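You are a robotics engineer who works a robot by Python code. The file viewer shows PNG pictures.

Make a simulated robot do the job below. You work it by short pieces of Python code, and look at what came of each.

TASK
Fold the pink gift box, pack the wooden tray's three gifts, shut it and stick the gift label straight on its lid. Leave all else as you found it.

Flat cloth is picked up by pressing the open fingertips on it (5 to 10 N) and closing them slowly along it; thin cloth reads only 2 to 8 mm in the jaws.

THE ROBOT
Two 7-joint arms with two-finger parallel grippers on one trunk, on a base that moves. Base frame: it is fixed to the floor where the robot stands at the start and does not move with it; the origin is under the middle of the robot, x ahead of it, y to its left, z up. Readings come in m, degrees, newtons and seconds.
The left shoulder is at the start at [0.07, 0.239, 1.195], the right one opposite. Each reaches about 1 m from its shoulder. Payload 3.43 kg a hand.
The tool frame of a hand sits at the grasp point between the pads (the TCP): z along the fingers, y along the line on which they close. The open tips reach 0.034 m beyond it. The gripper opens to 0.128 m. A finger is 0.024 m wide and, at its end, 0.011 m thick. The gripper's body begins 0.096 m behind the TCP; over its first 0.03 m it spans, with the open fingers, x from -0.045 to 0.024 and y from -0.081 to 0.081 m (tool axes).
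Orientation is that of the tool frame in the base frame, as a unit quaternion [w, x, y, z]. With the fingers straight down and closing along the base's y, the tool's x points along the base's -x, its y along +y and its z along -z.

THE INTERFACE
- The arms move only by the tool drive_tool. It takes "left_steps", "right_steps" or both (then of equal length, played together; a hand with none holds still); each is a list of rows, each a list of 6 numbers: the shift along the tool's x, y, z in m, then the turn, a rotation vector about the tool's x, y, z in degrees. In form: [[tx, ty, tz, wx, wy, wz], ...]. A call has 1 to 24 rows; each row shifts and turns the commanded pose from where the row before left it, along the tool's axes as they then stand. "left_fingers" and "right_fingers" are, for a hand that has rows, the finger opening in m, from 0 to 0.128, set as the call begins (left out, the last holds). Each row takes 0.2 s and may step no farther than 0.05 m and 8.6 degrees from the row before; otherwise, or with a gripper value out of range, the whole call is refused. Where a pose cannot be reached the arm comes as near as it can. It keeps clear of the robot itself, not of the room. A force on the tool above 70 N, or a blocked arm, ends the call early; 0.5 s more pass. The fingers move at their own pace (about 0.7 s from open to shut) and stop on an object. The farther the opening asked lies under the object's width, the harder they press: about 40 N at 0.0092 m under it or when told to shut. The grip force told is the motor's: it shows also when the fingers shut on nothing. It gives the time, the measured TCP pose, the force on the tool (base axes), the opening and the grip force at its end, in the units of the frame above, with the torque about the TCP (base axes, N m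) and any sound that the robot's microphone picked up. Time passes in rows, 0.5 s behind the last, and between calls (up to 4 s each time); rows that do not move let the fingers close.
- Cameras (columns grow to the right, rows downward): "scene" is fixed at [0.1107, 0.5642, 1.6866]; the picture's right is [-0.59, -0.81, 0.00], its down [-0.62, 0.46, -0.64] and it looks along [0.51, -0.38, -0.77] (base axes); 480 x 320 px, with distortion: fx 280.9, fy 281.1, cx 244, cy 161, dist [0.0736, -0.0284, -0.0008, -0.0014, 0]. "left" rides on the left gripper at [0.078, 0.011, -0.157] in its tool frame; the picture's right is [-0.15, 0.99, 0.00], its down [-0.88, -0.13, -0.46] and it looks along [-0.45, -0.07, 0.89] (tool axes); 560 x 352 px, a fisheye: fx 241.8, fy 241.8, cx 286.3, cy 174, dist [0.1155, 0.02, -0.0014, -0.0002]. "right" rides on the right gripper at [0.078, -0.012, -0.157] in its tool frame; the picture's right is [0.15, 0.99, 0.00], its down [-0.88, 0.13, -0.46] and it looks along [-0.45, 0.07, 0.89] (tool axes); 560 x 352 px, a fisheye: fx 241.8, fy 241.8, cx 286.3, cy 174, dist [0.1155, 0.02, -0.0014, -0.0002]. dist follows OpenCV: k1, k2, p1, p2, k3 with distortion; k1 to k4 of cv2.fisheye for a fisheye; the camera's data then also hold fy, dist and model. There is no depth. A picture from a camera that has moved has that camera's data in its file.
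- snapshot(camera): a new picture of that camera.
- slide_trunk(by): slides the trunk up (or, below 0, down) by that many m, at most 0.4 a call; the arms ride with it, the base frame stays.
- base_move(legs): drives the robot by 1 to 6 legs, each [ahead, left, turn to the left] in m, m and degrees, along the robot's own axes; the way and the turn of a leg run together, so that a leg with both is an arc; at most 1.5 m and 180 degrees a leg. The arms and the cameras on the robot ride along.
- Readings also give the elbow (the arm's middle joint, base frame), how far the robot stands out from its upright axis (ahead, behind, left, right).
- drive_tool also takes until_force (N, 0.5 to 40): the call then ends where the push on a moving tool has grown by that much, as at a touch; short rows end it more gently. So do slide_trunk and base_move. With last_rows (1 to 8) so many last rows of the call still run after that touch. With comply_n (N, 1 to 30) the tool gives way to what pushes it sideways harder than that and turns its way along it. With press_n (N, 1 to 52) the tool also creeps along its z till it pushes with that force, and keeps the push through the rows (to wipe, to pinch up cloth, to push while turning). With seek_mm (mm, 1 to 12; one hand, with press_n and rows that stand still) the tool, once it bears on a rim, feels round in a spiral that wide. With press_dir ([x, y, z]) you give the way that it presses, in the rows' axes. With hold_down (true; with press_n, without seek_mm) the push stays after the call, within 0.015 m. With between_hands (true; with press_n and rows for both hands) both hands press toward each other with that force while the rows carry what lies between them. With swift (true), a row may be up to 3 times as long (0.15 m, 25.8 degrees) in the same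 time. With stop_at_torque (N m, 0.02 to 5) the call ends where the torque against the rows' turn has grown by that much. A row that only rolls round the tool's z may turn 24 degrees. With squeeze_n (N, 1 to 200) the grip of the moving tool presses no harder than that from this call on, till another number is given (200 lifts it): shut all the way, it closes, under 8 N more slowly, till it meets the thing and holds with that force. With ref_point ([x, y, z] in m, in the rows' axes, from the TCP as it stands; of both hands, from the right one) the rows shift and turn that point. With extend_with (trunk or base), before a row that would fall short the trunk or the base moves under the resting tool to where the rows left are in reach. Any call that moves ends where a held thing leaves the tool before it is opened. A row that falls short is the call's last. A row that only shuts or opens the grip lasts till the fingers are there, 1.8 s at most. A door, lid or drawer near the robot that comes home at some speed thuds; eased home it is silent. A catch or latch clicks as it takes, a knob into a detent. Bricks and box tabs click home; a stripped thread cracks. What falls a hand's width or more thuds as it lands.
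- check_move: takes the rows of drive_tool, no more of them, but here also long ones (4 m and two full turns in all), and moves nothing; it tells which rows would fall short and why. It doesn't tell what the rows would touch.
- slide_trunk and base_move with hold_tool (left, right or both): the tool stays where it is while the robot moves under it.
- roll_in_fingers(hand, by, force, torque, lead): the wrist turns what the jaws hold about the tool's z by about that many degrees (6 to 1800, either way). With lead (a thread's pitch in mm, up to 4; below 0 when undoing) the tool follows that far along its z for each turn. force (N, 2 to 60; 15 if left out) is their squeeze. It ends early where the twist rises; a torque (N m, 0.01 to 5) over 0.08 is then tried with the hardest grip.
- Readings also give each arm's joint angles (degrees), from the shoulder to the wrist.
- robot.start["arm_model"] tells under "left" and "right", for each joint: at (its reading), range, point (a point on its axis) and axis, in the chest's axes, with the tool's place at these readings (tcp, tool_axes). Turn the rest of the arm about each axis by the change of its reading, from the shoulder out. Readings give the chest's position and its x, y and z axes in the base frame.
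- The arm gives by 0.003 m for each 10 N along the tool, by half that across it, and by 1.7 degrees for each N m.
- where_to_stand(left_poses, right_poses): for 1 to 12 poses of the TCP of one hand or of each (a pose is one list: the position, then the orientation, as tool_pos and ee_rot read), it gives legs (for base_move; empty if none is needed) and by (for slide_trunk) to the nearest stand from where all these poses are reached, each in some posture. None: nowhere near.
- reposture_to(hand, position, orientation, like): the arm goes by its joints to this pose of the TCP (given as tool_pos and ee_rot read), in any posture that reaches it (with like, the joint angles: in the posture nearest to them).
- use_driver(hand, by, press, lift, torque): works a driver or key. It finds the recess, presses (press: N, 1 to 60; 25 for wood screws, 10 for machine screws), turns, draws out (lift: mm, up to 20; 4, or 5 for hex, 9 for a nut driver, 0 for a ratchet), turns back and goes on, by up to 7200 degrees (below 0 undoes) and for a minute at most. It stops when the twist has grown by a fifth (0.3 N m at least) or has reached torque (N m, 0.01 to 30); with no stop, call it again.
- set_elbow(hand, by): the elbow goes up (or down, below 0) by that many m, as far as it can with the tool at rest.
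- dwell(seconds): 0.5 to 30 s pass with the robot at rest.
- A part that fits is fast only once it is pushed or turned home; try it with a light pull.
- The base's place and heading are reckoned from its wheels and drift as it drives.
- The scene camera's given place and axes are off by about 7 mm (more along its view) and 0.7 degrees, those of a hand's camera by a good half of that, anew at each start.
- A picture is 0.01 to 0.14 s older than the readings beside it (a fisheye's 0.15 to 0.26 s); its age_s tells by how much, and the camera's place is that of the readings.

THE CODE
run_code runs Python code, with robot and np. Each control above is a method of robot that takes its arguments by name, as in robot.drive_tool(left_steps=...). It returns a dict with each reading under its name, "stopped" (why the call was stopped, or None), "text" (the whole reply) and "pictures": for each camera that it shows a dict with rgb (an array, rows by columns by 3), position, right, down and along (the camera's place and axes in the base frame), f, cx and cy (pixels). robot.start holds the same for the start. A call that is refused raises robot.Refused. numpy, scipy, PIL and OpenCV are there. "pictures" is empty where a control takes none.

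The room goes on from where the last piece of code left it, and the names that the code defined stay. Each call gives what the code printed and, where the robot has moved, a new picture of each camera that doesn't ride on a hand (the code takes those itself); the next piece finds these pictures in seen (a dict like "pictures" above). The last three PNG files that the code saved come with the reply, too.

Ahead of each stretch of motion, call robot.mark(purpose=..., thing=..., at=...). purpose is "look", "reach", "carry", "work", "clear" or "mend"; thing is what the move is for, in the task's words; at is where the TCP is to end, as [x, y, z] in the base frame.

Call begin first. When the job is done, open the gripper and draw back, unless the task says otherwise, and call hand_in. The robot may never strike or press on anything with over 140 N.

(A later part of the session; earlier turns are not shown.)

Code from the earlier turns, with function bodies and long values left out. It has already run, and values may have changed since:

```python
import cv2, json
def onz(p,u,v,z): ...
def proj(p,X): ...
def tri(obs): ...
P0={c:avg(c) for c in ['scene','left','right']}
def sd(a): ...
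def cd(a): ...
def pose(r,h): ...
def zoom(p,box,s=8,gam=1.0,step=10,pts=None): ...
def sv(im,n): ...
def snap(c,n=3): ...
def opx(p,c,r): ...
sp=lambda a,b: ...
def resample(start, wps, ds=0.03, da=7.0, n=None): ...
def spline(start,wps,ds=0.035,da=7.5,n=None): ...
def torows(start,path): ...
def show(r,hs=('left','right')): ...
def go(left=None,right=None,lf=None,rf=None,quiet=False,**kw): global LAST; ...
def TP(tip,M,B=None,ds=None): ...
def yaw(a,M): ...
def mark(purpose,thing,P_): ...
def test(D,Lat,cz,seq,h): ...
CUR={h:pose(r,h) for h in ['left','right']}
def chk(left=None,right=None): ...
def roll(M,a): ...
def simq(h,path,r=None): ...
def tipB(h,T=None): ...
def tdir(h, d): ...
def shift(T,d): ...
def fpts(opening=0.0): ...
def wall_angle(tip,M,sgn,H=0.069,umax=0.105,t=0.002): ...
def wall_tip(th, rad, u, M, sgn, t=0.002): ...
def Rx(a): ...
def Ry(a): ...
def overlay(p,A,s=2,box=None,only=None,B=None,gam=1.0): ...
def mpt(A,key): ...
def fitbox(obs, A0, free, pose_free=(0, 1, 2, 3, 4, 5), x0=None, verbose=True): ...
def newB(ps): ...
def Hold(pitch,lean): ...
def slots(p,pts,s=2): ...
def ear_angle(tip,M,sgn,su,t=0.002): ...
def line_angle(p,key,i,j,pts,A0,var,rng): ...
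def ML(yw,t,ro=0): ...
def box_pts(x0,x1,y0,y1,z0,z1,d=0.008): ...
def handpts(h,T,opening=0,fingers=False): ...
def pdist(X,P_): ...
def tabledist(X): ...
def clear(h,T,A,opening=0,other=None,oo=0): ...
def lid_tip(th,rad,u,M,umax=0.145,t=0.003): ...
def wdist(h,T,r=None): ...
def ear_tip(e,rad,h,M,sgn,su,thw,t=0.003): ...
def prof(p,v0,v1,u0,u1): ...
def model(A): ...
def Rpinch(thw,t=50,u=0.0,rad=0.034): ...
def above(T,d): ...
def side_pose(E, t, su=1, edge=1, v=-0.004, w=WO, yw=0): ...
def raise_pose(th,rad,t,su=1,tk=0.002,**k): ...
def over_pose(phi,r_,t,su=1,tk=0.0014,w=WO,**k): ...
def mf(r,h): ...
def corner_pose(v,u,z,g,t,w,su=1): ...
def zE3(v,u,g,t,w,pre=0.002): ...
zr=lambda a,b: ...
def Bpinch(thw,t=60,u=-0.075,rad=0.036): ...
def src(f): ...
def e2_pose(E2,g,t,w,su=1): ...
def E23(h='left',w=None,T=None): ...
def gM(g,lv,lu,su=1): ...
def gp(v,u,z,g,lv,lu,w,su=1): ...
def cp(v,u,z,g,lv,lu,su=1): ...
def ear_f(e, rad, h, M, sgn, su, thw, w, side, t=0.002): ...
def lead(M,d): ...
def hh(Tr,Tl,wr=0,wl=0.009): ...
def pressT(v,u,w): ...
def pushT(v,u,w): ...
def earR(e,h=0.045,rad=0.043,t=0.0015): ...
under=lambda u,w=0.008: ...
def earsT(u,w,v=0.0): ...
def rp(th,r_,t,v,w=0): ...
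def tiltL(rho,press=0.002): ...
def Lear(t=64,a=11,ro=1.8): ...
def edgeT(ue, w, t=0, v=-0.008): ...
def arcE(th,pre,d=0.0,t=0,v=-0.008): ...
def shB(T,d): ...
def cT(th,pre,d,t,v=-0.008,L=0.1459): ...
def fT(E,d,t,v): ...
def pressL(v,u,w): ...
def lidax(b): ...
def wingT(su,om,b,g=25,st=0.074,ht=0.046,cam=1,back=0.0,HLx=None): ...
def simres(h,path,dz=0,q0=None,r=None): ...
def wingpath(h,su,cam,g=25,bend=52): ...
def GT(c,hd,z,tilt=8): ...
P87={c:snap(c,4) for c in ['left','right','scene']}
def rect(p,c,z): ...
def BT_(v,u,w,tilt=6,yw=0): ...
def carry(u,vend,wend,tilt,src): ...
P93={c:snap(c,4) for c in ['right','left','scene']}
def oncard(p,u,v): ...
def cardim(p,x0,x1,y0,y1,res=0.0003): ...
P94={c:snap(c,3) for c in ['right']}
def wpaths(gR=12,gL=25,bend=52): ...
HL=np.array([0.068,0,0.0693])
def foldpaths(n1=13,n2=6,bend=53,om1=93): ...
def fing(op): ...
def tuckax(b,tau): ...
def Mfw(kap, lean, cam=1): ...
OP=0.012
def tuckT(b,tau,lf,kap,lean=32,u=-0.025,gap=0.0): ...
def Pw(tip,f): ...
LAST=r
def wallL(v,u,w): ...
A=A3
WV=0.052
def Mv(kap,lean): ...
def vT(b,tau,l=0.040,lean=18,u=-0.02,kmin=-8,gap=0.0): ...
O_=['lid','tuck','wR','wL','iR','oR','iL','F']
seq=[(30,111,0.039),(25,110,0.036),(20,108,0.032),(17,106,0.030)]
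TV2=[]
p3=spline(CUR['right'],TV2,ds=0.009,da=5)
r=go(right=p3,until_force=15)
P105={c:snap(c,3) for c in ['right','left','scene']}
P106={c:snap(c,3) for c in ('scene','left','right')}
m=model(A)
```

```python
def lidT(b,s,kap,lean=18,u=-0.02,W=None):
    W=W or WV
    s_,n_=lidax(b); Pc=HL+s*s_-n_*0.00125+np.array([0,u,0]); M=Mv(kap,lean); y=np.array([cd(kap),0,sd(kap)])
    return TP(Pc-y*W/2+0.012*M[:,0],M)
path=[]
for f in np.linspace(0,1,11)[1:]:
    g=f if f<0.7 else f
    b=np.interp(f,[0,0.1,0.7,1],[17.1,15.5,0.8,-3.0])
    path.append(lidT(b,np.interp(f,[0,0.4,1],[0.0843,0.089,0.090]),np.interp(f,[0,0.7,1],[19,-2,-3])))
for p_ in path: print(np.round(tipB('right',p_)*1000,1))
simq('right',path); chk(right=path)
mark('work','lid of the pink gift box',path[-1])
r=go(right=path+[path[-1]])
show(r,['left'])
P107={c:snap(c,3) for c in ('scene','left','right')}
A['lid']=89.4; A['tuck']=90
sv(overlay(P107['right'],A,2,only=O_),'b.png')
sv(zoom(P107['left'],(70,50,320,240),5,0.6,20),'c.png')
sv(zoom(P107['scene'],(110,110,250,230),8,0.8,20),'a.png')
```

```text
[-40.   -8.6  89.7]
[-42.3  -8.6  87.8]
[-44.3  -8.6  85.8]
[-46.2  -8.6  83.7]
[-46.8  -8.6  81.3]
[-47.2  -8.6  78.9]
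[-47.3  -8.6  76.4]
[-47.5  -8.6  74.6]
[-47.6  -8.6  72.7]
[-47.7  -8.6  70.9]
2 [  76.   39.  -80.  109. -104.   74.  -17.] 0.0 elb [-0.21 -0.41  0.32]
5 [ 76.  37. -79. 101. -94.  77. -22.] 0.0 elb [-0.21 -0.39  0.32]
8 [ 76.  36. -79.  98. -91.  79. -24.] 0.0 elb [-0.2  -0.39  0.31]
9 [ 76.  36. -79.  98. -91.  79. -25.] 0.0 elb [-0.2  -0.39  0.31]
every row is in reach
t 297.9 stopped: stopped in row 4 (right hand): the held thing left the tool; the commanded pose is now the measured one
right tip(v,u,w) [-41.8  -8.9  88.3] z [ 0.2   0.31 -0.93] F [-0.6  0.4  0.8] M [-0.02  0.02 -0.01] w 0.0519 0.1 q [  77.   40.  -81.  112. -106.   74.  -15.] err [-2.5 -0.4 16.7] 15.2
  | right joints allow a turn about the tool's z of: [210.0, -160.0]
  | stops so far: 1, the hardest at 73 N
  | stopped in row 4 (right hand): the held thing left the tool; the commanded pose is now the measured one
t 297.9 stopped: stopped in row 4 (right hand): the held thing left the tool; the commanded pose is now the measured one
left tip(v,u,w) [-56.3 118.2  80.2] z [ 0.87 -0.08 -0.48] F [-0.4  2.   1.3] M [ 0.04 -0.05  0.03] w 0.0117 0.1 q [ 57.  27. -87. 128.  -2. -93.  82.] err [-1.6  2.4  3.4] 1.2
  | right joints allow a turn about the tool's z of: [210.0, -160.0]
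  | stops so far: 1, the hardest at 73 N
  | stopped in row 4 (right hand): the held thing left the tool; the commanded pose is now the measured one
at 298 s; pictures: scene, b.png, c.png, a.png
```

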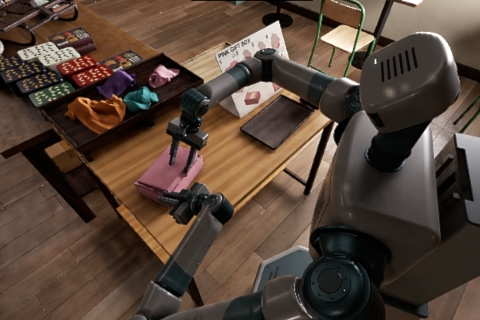

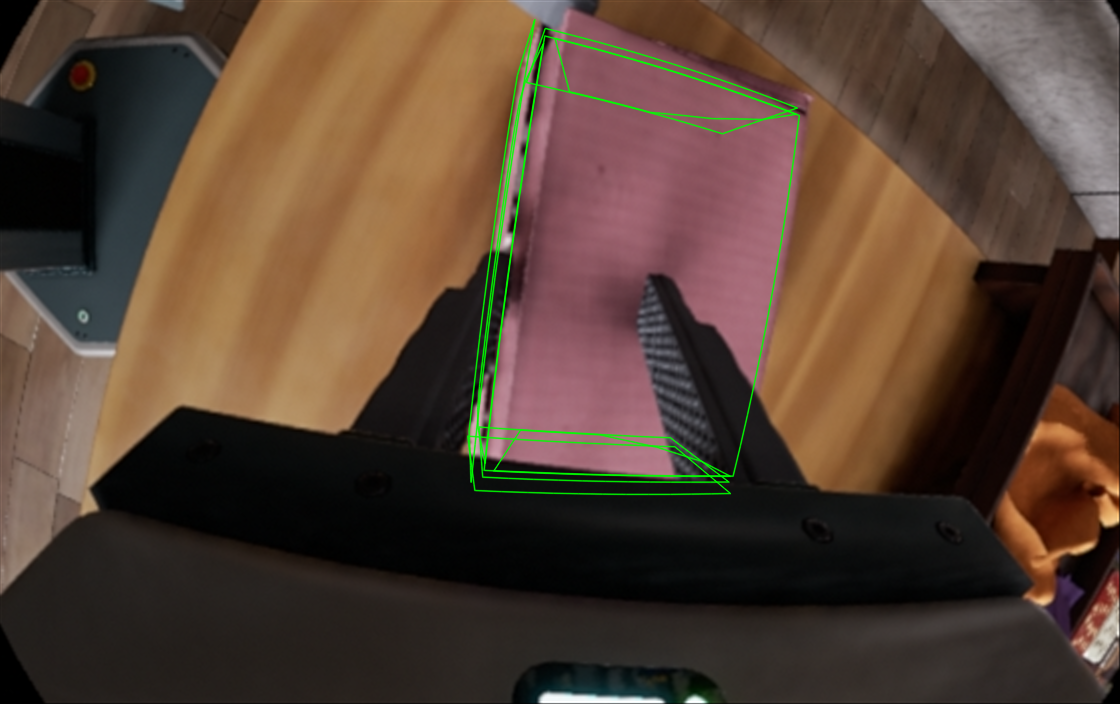

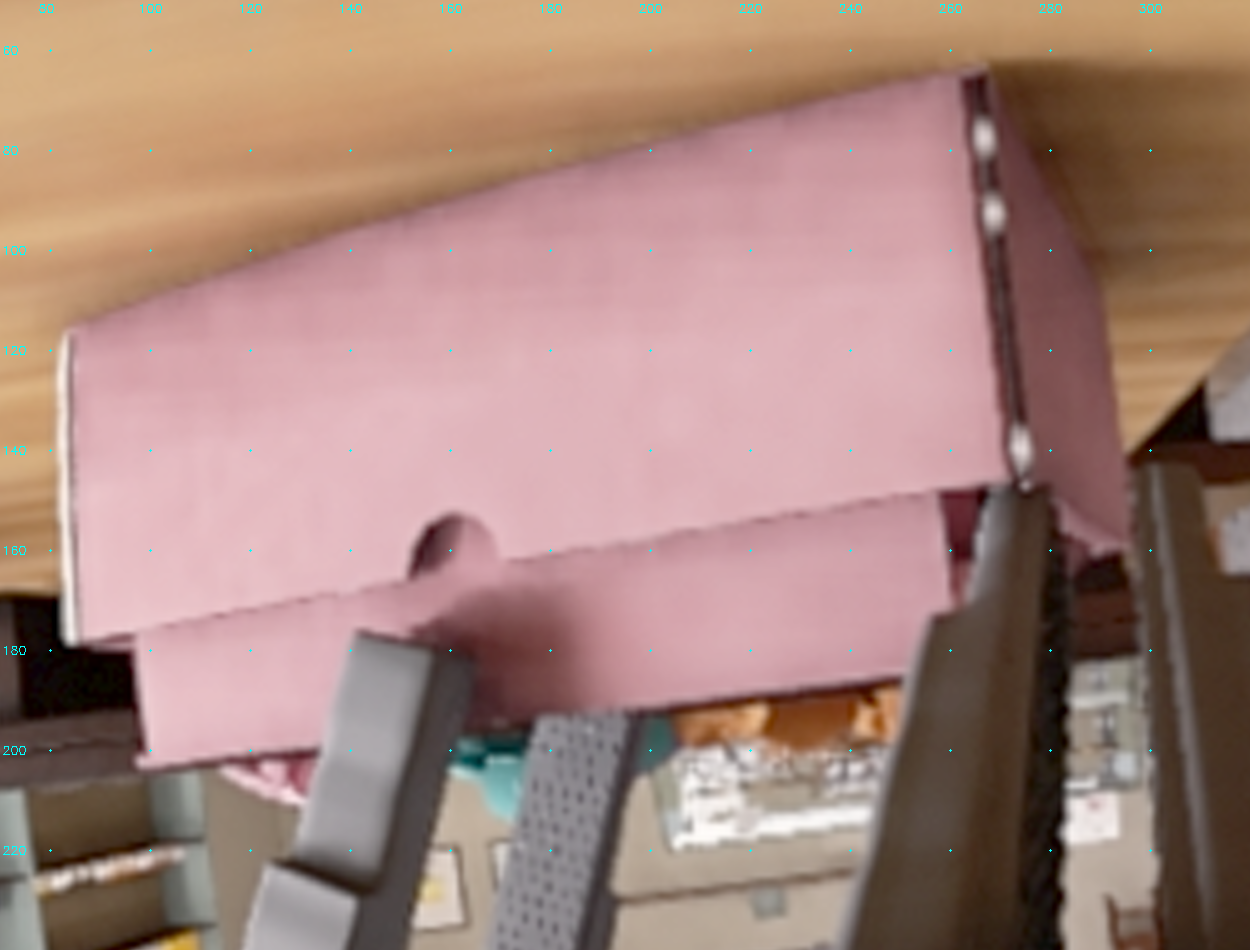

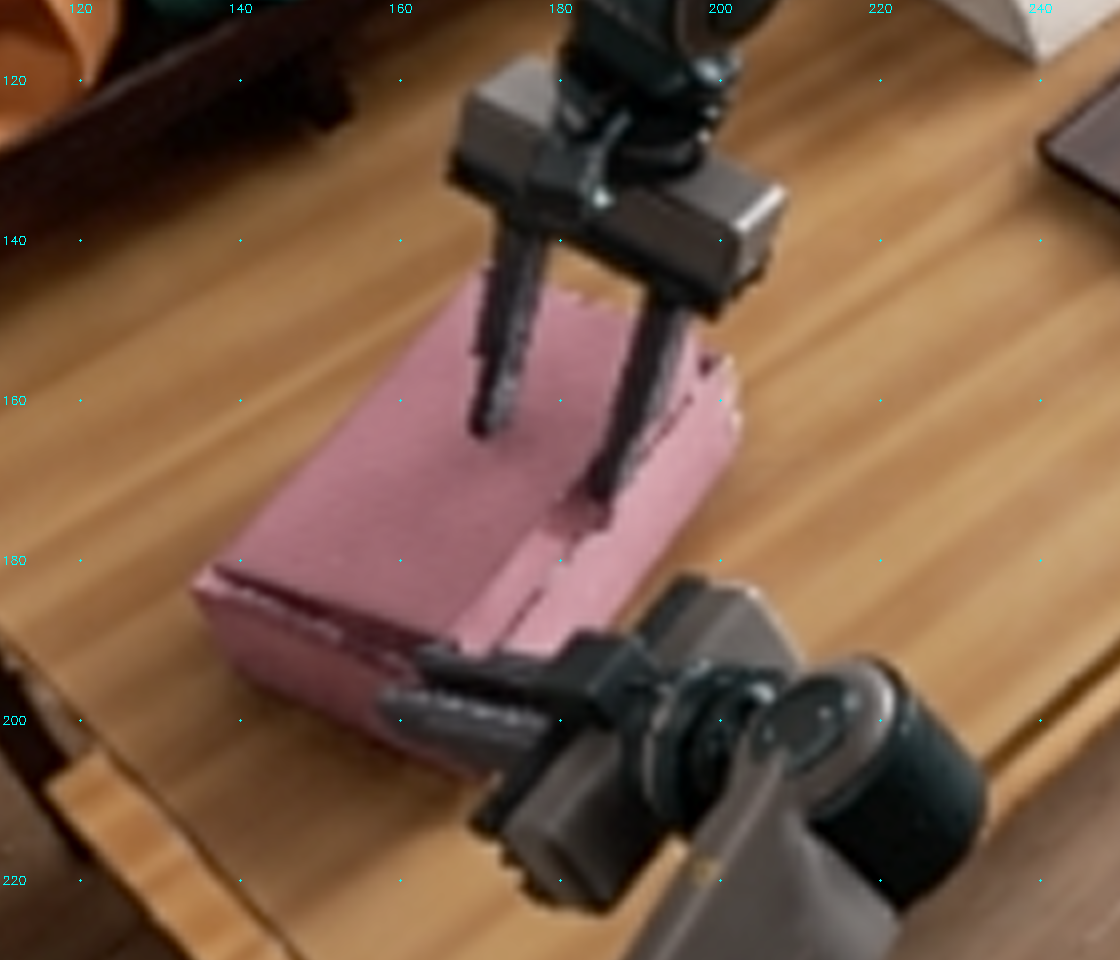

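```python
CUR['left']=pose(LAST,'left'); CUR['right']=pose(LAST,'right')
path=[lidT(b,s,k) for b,s,k in [(12,0.089,9),(9,0.089,5.5),(6,0.089,2),(3,0.0893,-1),(0.5,0.0896,-2.3),(-1.3,0.09,-2.7),(-3,0.09,-3)]]
print(np.round(tipB('right')*1000,1))
for p_ in path: print(np.round(tipB('right',p_)*1000,1))
mark('work','lid of the pink gift box',path[-1])
r=go(right=path+[path[-1]])
show(r,['left'])
P108={c:snap(c,3) for c in ('scene','left','right')}
sv(overlay(P108['right'],A,2,only=O_),'b.png')
sv(zoom(P108['left'],(70,50,320,240),5,0.6,20),'c.png')
sv(zoom(P108['scene'],(110,110,250,230),8,0.8,20),'a.png')
```

```text
[-41.8  -8.9  88.3]
[-45.1  -8.6  88.6]
[-45.9  -8.6  85.7]
[-46.5  -8.6  82.6]
[-47.   -8.6  79.4]
[-47.4  -8.6  76.1]
[-47.8  -8.6  73.4]
[-47.7  -8.6  70.9]
t 299.7 stopped: None
right tip(v,u,w) [-47.4  -6.4  72.6] z [-0.04  0.31 -0.95] F [ 1.4 -2.   3.9] M [-0.07 -0.13 -0.06] w 0.0519 0.4 q [ 77.  36. -80. 100. -91.  78. -23.] err [0.  2.1 1.7] 0.6
  | right joints allow a turn about the tool's z of: [190.0, -140.0]
  | stops so far: 1, the hardest at 73 N
t 299.7 stopped: None
left tip(v,u,w) [-54.9 117.2  80.6] z [ 0.87 -0.08 -0.48] F [0.9 1.7 3. ] M [ 0.   -0.04  0.07] w 0.0117 0.0 q [ 57.  26. -87. 128.  -2. -93.  82.] err [ 1.4 -1.1  0.4] 0.1
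  | right joints allow a turn about the tool's z of: [190.0, -140.0]
  | stops so far: 1, the hardest at 73 N
at 300 s; pictures: scene, b.png, c.png, a.png
```

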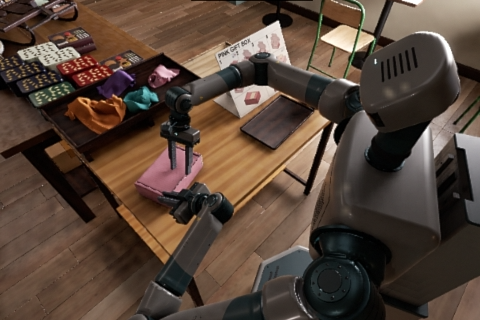

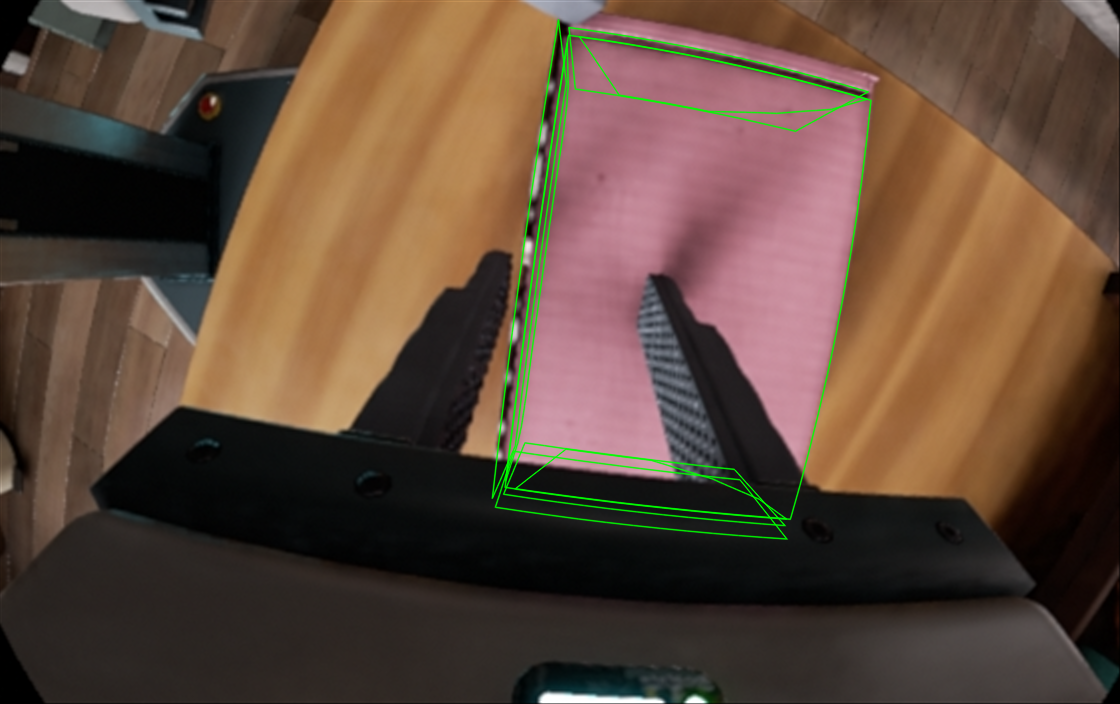

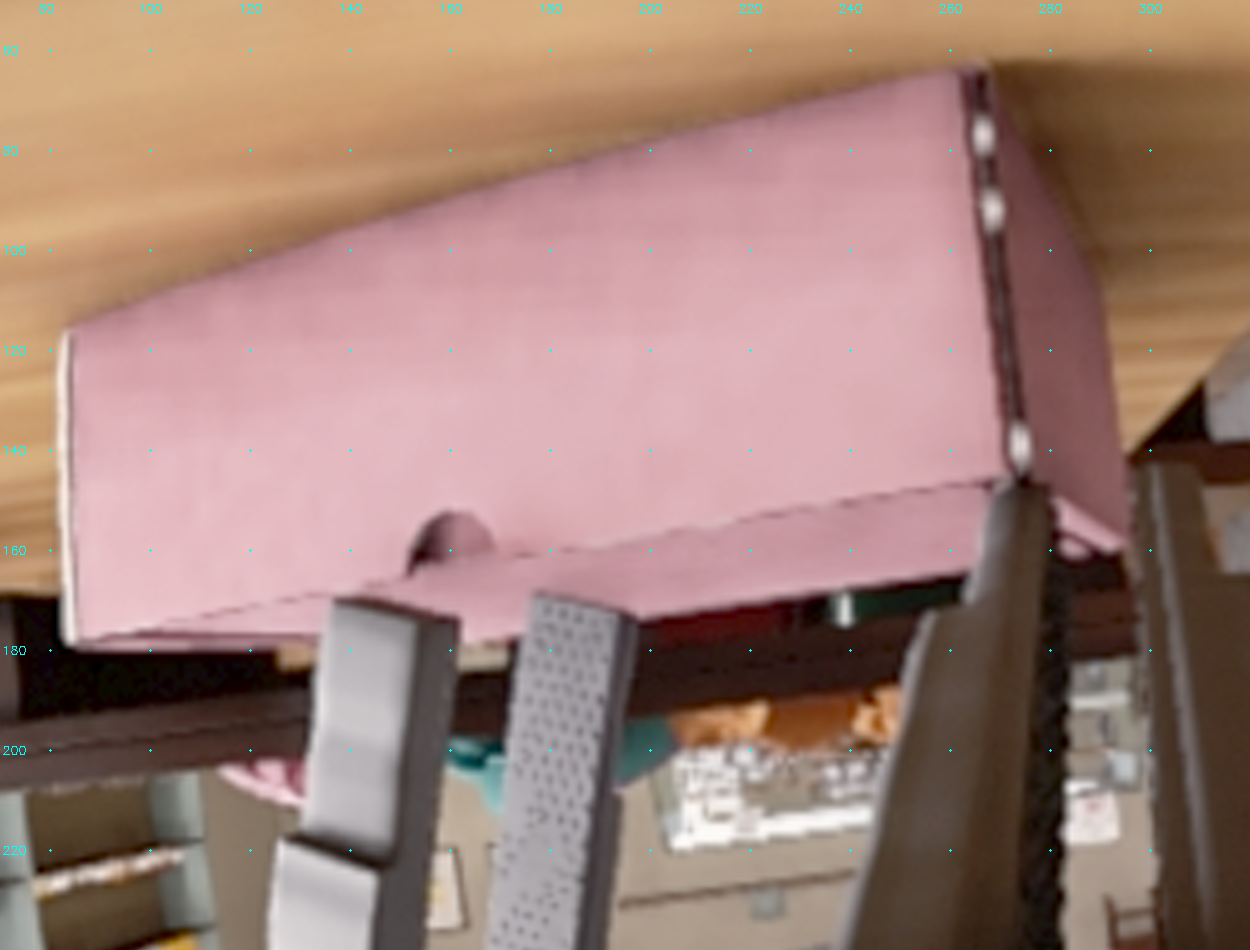

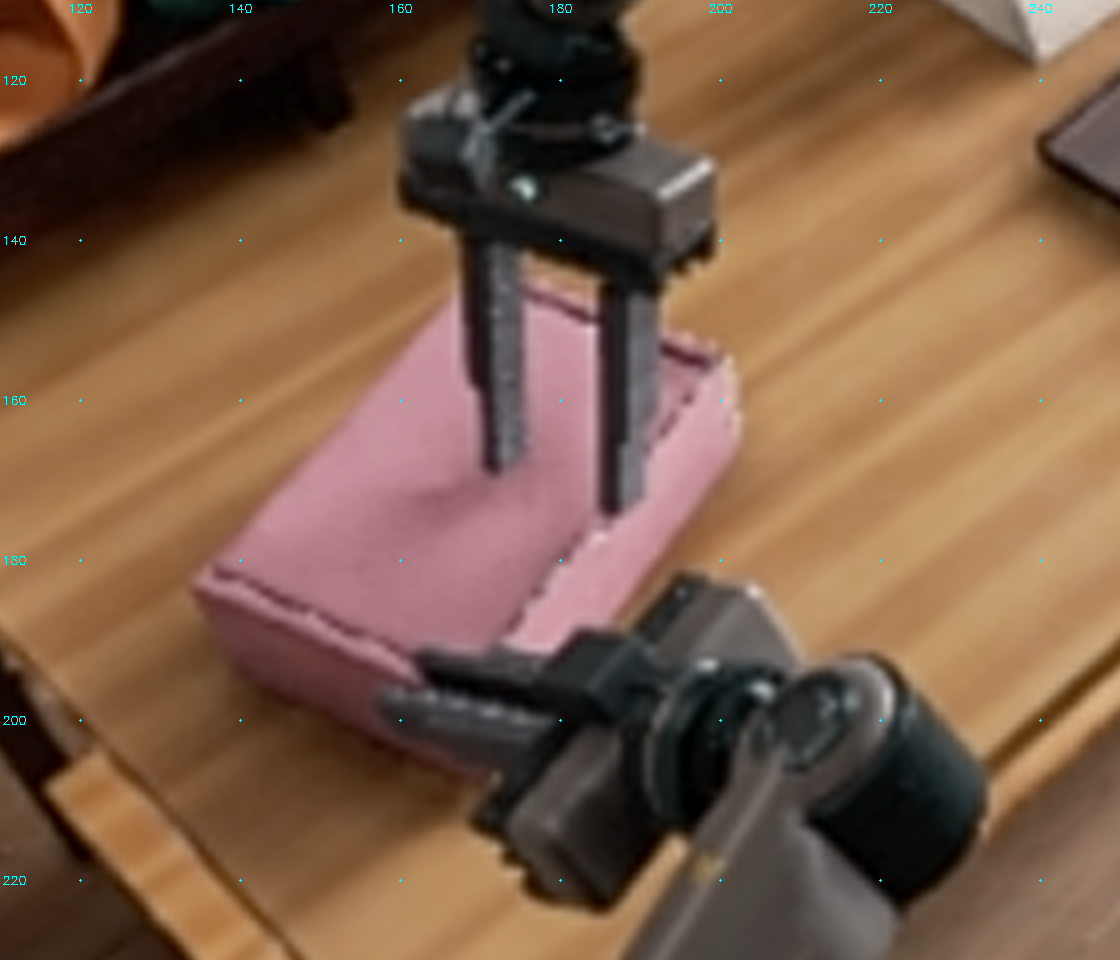

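```python
ims=[]
for k in (0,87,93,94):
    P_=globals().get('P%d'%k)
    print(k, None if P_ is None else (list(P_.keys())[:4]))
def gs(k):
    P_=globals()['P%d'%k]
    return P_['scene'] if 'scene' in P_ else P_
have=[k for k in range(0,109) if 'P%d'%k in globals() and isinstance(globals()['P%d'%k],dict) and 'scene' in globals()['P%d'%k]]
print(have)
tiles=[]
for k in have:
    t=zoom(gs(k),(285,65,355,125),2,0.7,0); cv2.putText(t,str(k),(2,12),0,0.45,(0,255,0),1); tiles.append(t)
while len(tiles)%10: tiles.append(np.zeros_like(tiles[0]))
sv(np.vstack([np.hstack(tiles[i:i+10]) for i in range(0,len(tiles),10)]),'a.png')
```

```text
0 ['scene', 'left', 'right']
87 ['left', 'right', 'scene']
93 ['right', 'left', 'scene']
94 ['right']
[0, 1, 8, 9, 31, 32, 34, 35, 65, 72, 73, 74, 75, 76, 77, 78, 85, 86, 87, 93, 95, 96, 98, 99, 100, 102, 103, 104, 105, 106, 107, 108]
at 300 s; pictures: a.png
```

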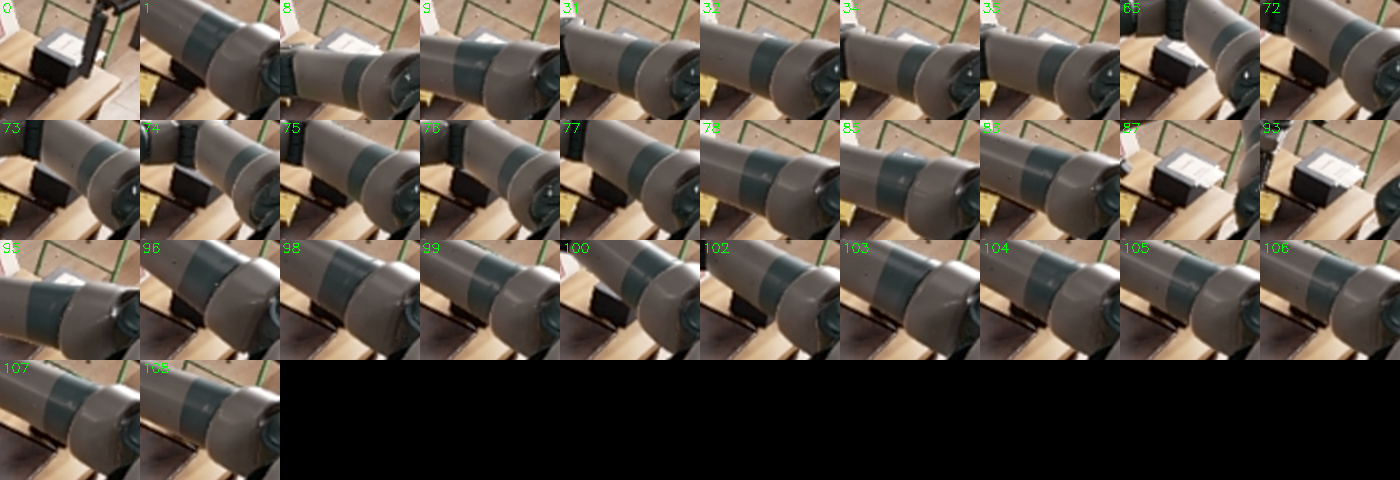

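```python
pa=dict(P87['scene']); pa['rgb']=((P87['scene']['rgb'].astype(float)+P93['scene']['rgb'])/2).astype(np.uint8)
sv(zoom(pa,(292,70,352,120),18,1.0,5),'a.png')
Xl=np.array([0.78,-0.38,0.88])
good=[]
for k in range(0,109):
    P_=globals().get('P%d'%k)
    if not isinstance(P_,dict): continue
    for c in ('left','right'):
        if c in P_:
            p=P_[c]; d=Xl-np.array(p['position'])
            if d@np.array(p['along'])<-0.05: continue
            uv=proj(p,Xl)[0]
            if 5<uv[0]<555 and 5<uv[1]<260 and np.linalg.norm(d)<0.75: good.append((k,c,np.round(uv),round(np.linalg.norm(d),2)))
print(good)
tiles=[]
for k,c,uv,d in good[:24]:
    x,y=int(uv[0]),int(uv[1]); t=zoom(globals()['P%d'%k][c],(x-55,y-45,x+55,y+45),2,0.7,0); cv2.putText(t,'%d %s'%(k,c),(2,12),0,0.45,(0,255,0),1); tiles.append(t)
while len(tiles)%6: tiles.append(np.zeros_like(tiles[0]))
sv(np.vstack([np.hstack(tiles[i:i+6]) for i in range(0,len(tiles),6)]),'b.png')
```

```text
Traceback (most recent call last):
  File "code222", line 10, in <module>
    p=P_[c]; d=Xl-np.array(p['position'])
                           ~^^^^^^^^^^^^
IndexError: only integers, slices (`:`), ellipsis (`...`), numpy.newaxis (`None`) and integer or boolean arrays are valid indices
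at 300 s; pictures: a.png
```

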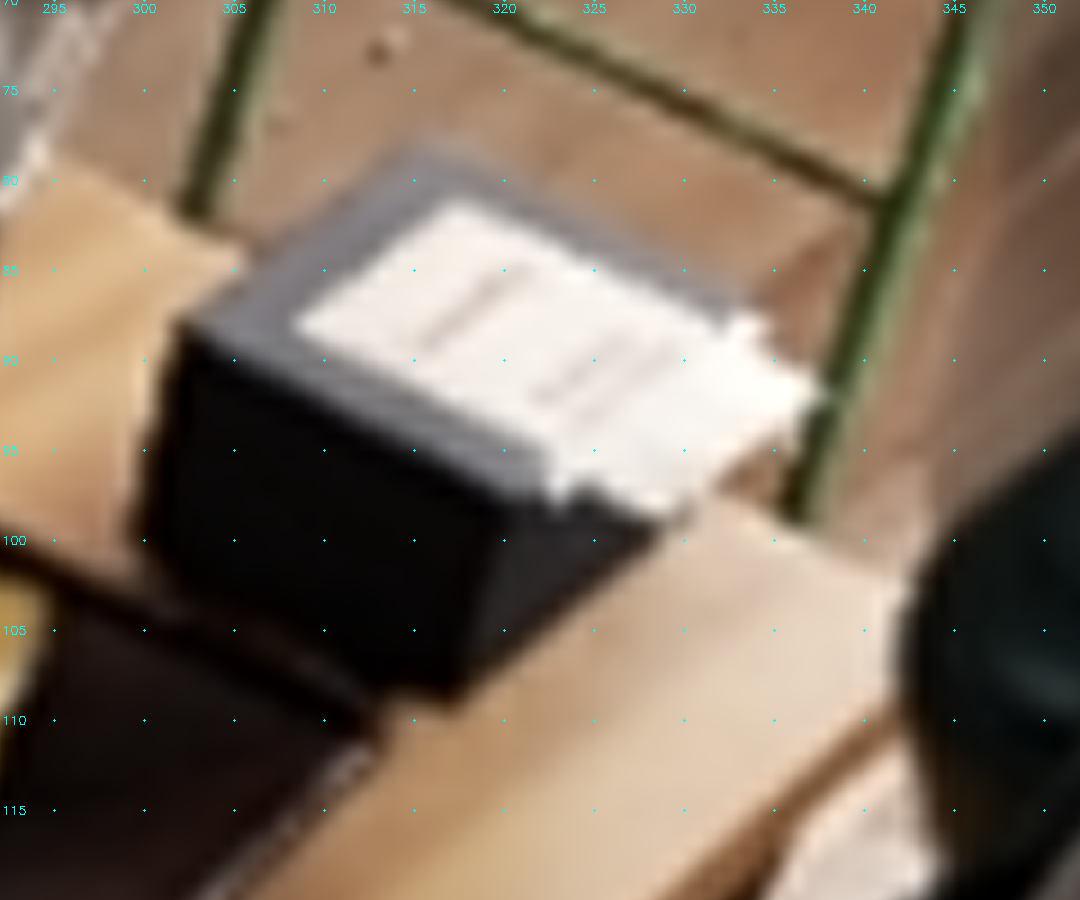

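```python
Xl=np.array([0.78,-0.38,0.88])
allp=[]
for k in range(0,109):
    P_=globals().get('P%d'%k)
    if not isinstance(P_,dict): continue
    if 'rgb' in P_:
        if P_.get('model')=='fisheye': allp.append((k,'?',P_))
    else:
        for c in ('left','right'):
            if c in P_ and isinstance(P_[c],dict): allp.append((k,c,P_[c]))
good=[]
for k,c,p in allp:
    d=Xl-np.array(p['position'])
    if d@np.array(p['along'])<-0.05: continue
    uv=proj(p,Xl)[0]
    if 5<uv[0]<555 and 5<uv[1]<300 and np.linalg.norm(d)<0.8: good.append((k,c,np.round(uv),round(np.linalg.norm(d),2),p))
print([g[:4] for g in good])
tiles=[]
for k,c,uv,d,p in sorted(good,key=lambda g:g[3])[:24]:
    x,y=int(uv[0]),int(uv[1]); t=zoom(p,(x-55,y-45,x+55,y+45),2,0.7,0); cv2.putText(t,'%d %s'%(k,c),(2,12),0,0.45,(0,255,0),1); tiles.append(t)
while len(tiles)%6: tiles.append(np.zeros_like(tiles[0]))
sv(np.vstack([np.hstack(tiles[i:i+6]) for i in range(0,len(tiles),6)]),'b.png')
for z in (0.86,0.87,0.88,0.89):
    X=rect(pa,[(329.3,99.2),(308.3,88),(317.3,81),(338.2,92)],z)
    print(' block',np.round([onz(pa,u,v,z)[:2] for u,v in [(320,97.7),(302,87.7),(315.5,77.7),(333.5,87.5)]],3).tolist())
print(onz(pa,317.3,109.8,0.8005),onz(pa,299.5,100,0.8005),onz(pa,329,99.5,0.8005))
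print('table',onz(pa,343,102.5,0.8005),onz(pa,330,119,0.8005),onz(pa,296,79,0.8005))
```

```text
[(0, 'left', array([ 26., 234.]), np.float64(0.73)), (0, 'right', array([192., 212.]), np.float64(0.46))]
0.86 c [ 0.785  -0.4173] e1 0.1215 8.6 e2 0.077 -169.7
 block [[0.752, -0.362], [0.857, -0.346], [0.878, -0.459], [0.769, -0.472]]
0.87 c [ 0.7769 -0.4054] e1 0.12 8.6 e2 0.0761 -169.7
 block [[0.744, -0.351], [0.848, -0.335], [0.868, -0.447], [0.761, -0.46]]
0.88 c [ 0.7688 -0.3935] e1 0.1186 8.6 e2 0.0752 -169.7
 block [[0.736, -0.339], [0.839, -0.324], [0.859, -0.434], [0.753, -0.447]]
0.89 c [ 0.7607 -0.3815] e1 0.1171 8.6 e2 0.0743 -169.7
 block [[0.729, -0.328], [0.83, -0.313], [0.85, -0.422], [0.745, -0.434]]
[ 0.74001496 -0.35091291  0.8005    ] [ 0.84460056 -0.33228894  0.8005    ] [ 0.76125841 -0.45500438  0.8005    ]
table [ 0.70458852 -0.4936414   0.8005    ] [ 0.65884431 -0.35176263  0.8005    ] [ 0.98509054 -0.4392515   0.8005    ]
at 300 s; pictures: b.png
```

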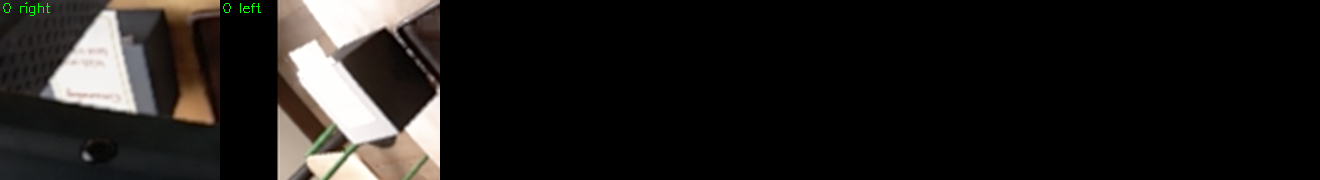

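```python
sv(np.hstack([zoom(P0['right'],(140,155,250,245),7,0.7,10),zoom(P0['left'],(0,195,80,285),7,1.0,10)]),'a.png')
sv(np.vstack([zoom(P93['right'],(0,0,560,352),2,0.7,0),zoom(P94['right'],(0,0,560,352),2,0.7,0)]),'b.png')
print(proj(P93['right'],Xl),proj(P94['right'],Xl))
```

```text
[[126.44608184 -75.56508286]] [[  67.0522916  -113.53613252]]
at 300 s; pictures: a.png, b.png
```

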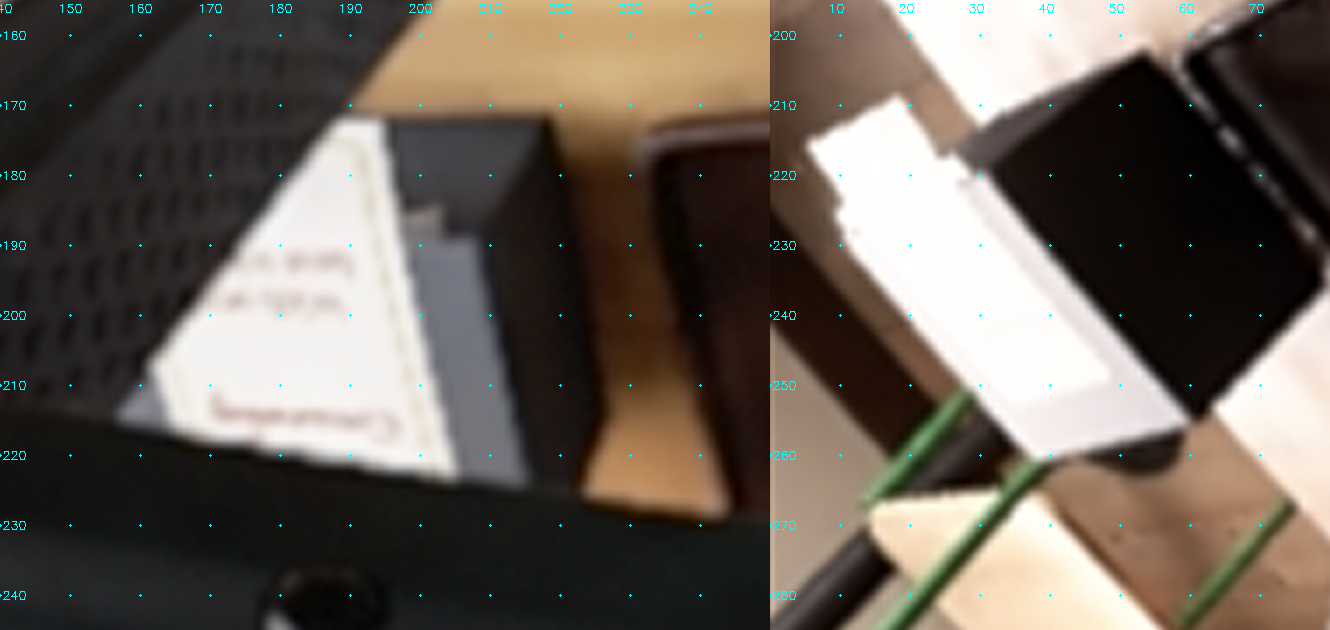

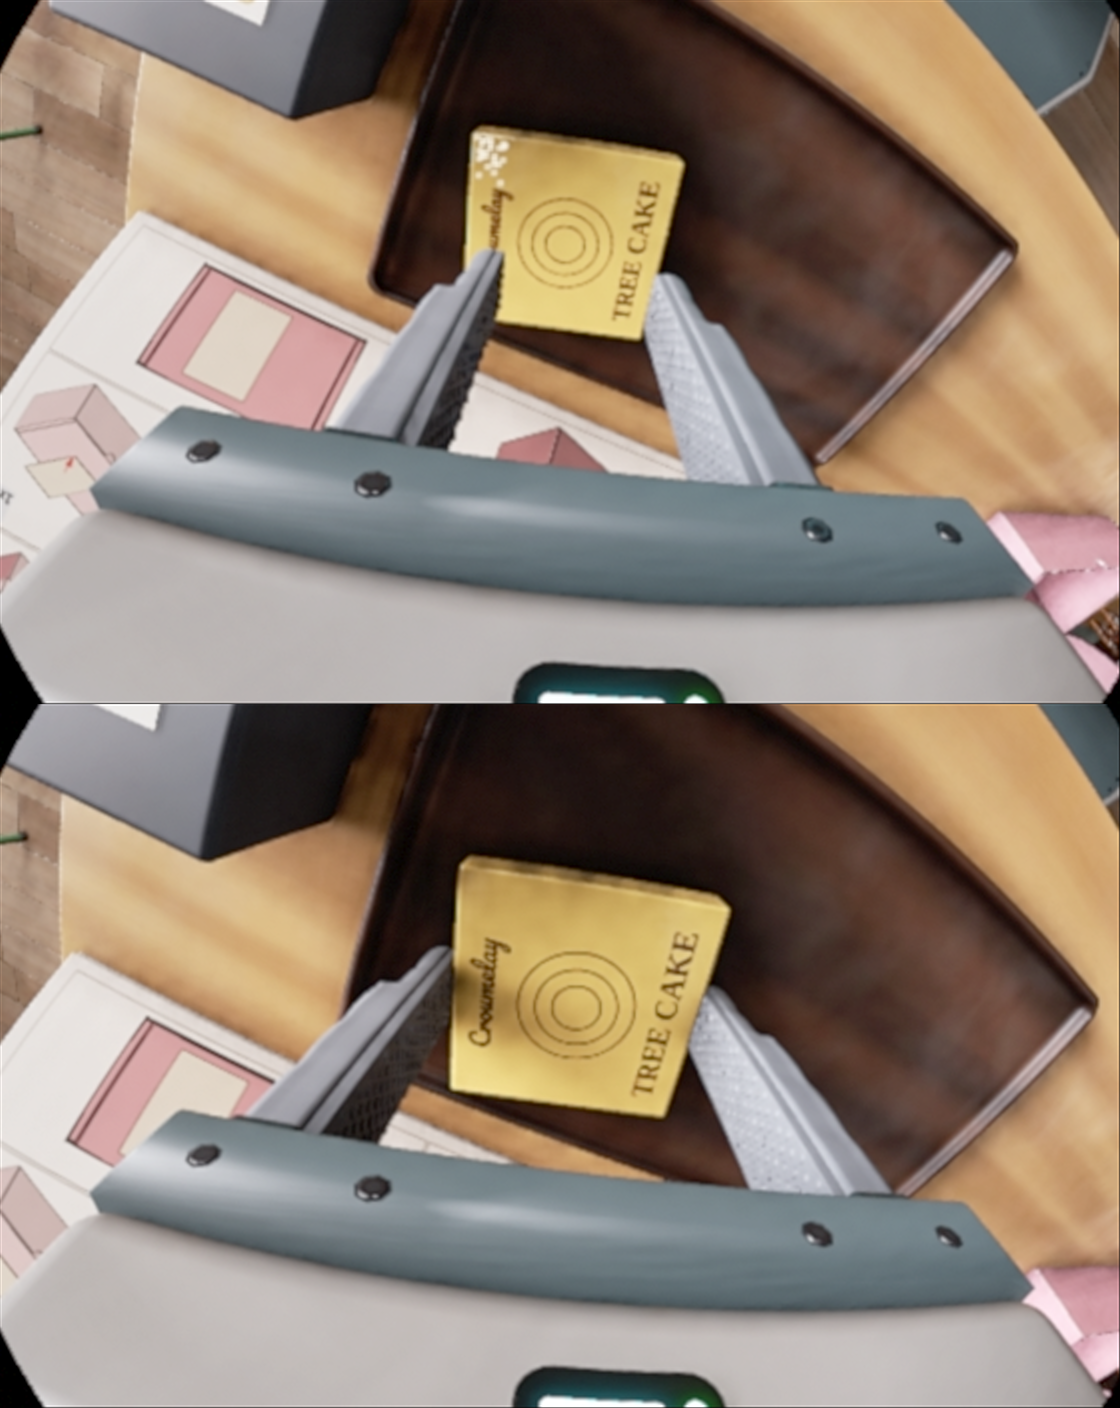

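```python
print('NL',tri([(pa,329.3,99.2),(P0['right'],194.7,172),(P0['left'],18.8,208.5)]))
print('NR',tri([(pa,338.2,92),(P0['left'],5.5,215.7)]))
print('FL',tri([(pa,308.3,88),(P0['left'],49,249),(P93['right'],131,13),(P94['right'],78,12.7)]))
print('FL2',tri([(P93['right'],131,13),(P94['right'],78,12.7),(pa,308.3,88)]))
print('blockFL',tri([(pa,302,87.7),(P0['left'],60.5,255.5),(P93['right'],146.5,59.5),(P94['right'],103.5,78)]))
print('blockNL',tri([(pa,320,97.7),(P0['left'],31,219.5),(P0['right'],207.8,188.8)]))
print('blockNLbottom',tri([(pa,317.3,109.8),(P0['left'],53.5,202),(P0['right'],218.5,172)]))
print('barNL',tri([(pa,323,98.3),(P0['left'],26.5,217),(P0['right'],203,184.3)]))
sv(zoom(P93['right'],(0,100,200,300),6,1.0,0),'a.png')
# where is the card seen best
cands=[]
for k,c,p in allp:
    Xc=np.array([1.0,-0.33,0.95]); d=Xc-np.array(p['position'])
    if d@np.array(p['along'])<0.0: continue
    uv=proj(p,Xc)[0]
    if 5<uv[0]<555 and 5<uv[1]<250: cands.append((k,c,np.round(uv).tolist(),round(np.linalg.norm(d),2)))
print(cands)
sv(zoom(P0['scene'],(205,10,305,125),9,1.3,0),'b.png')
```

```text
NL (array([ 0.71768965, -0.38295381,  0.85905936]), [0.004765377889963454, 0.007321446748636819, 0.006818644838874856])
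NR (array([ 0.74318902, -0.48164297,  0.84754175]), [0.0021689919424852542, 0.0021689919424855856])
FL (array([ 0.83042016, -0.35678414,  0.86862952]), [0.0026133215295267476, 0.00643794221614936, 0.0026174339637755253, 0.002453699121327598])
FL2 (array([ 0.82552006, -0.35316261,  0.8742838 ]), [0.000631298169984514, 0.00012265843186943316, 0.0005704427570418126])
blockFL (array([ 0.8518241 , -0.33184441,  0.86803617]), [0.005380683489065955, 0.006147297298477778, 0.0021708274362530876, 0.0010437849908713978])
blockNL (array([ 0.74907777, -0.35790695,  0.85992116]), [0.0028887715371369127, 0.006039158303638516, 0.007993200795418142])
blockNLbottom (array([ 0.7477708 , -0.35641509,  0.78922814]), [0.0046637502946538355, 0.006700090062075467, 0.006032287020566574])
barNL (array([ 0.73980313, -0.36666693,  0.8604059 ]), [0.002030117211972754, 0.007163372099102833, 0.007258803007462097])
[(14, 'left', [212.0, 75.0], np.float64(1.09)), (16, 'left', [90.0, 103.0], np.float64(1.01)), (17, 'left', [144.0, 85.0], np.float64(1.15)), (18, 'left', [94.0, 23.0], np.float64(1.02)), (20, 'left', [105.0, 90.0], np.float64(1.04)), (21, 'left', [121.0, 95.0], np.float64(1.23)), (22, 'left', [121.0, 95.0], np.float64(1.23)), (23, 'left', [100.0, 100.0], np.float64(1.09)), (24, 'left', [100.0, 100.0], np.float64(1.09)), (26, 'left', [81.0, 107.0], np.float64(1.04)), (27, 'left', [81.0, 106.0], np.float64(1.04)), (93, 'right', [41.0, 245.0], np.float64(0.26))]
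at 300 s; pictures: a.png, b.png
```

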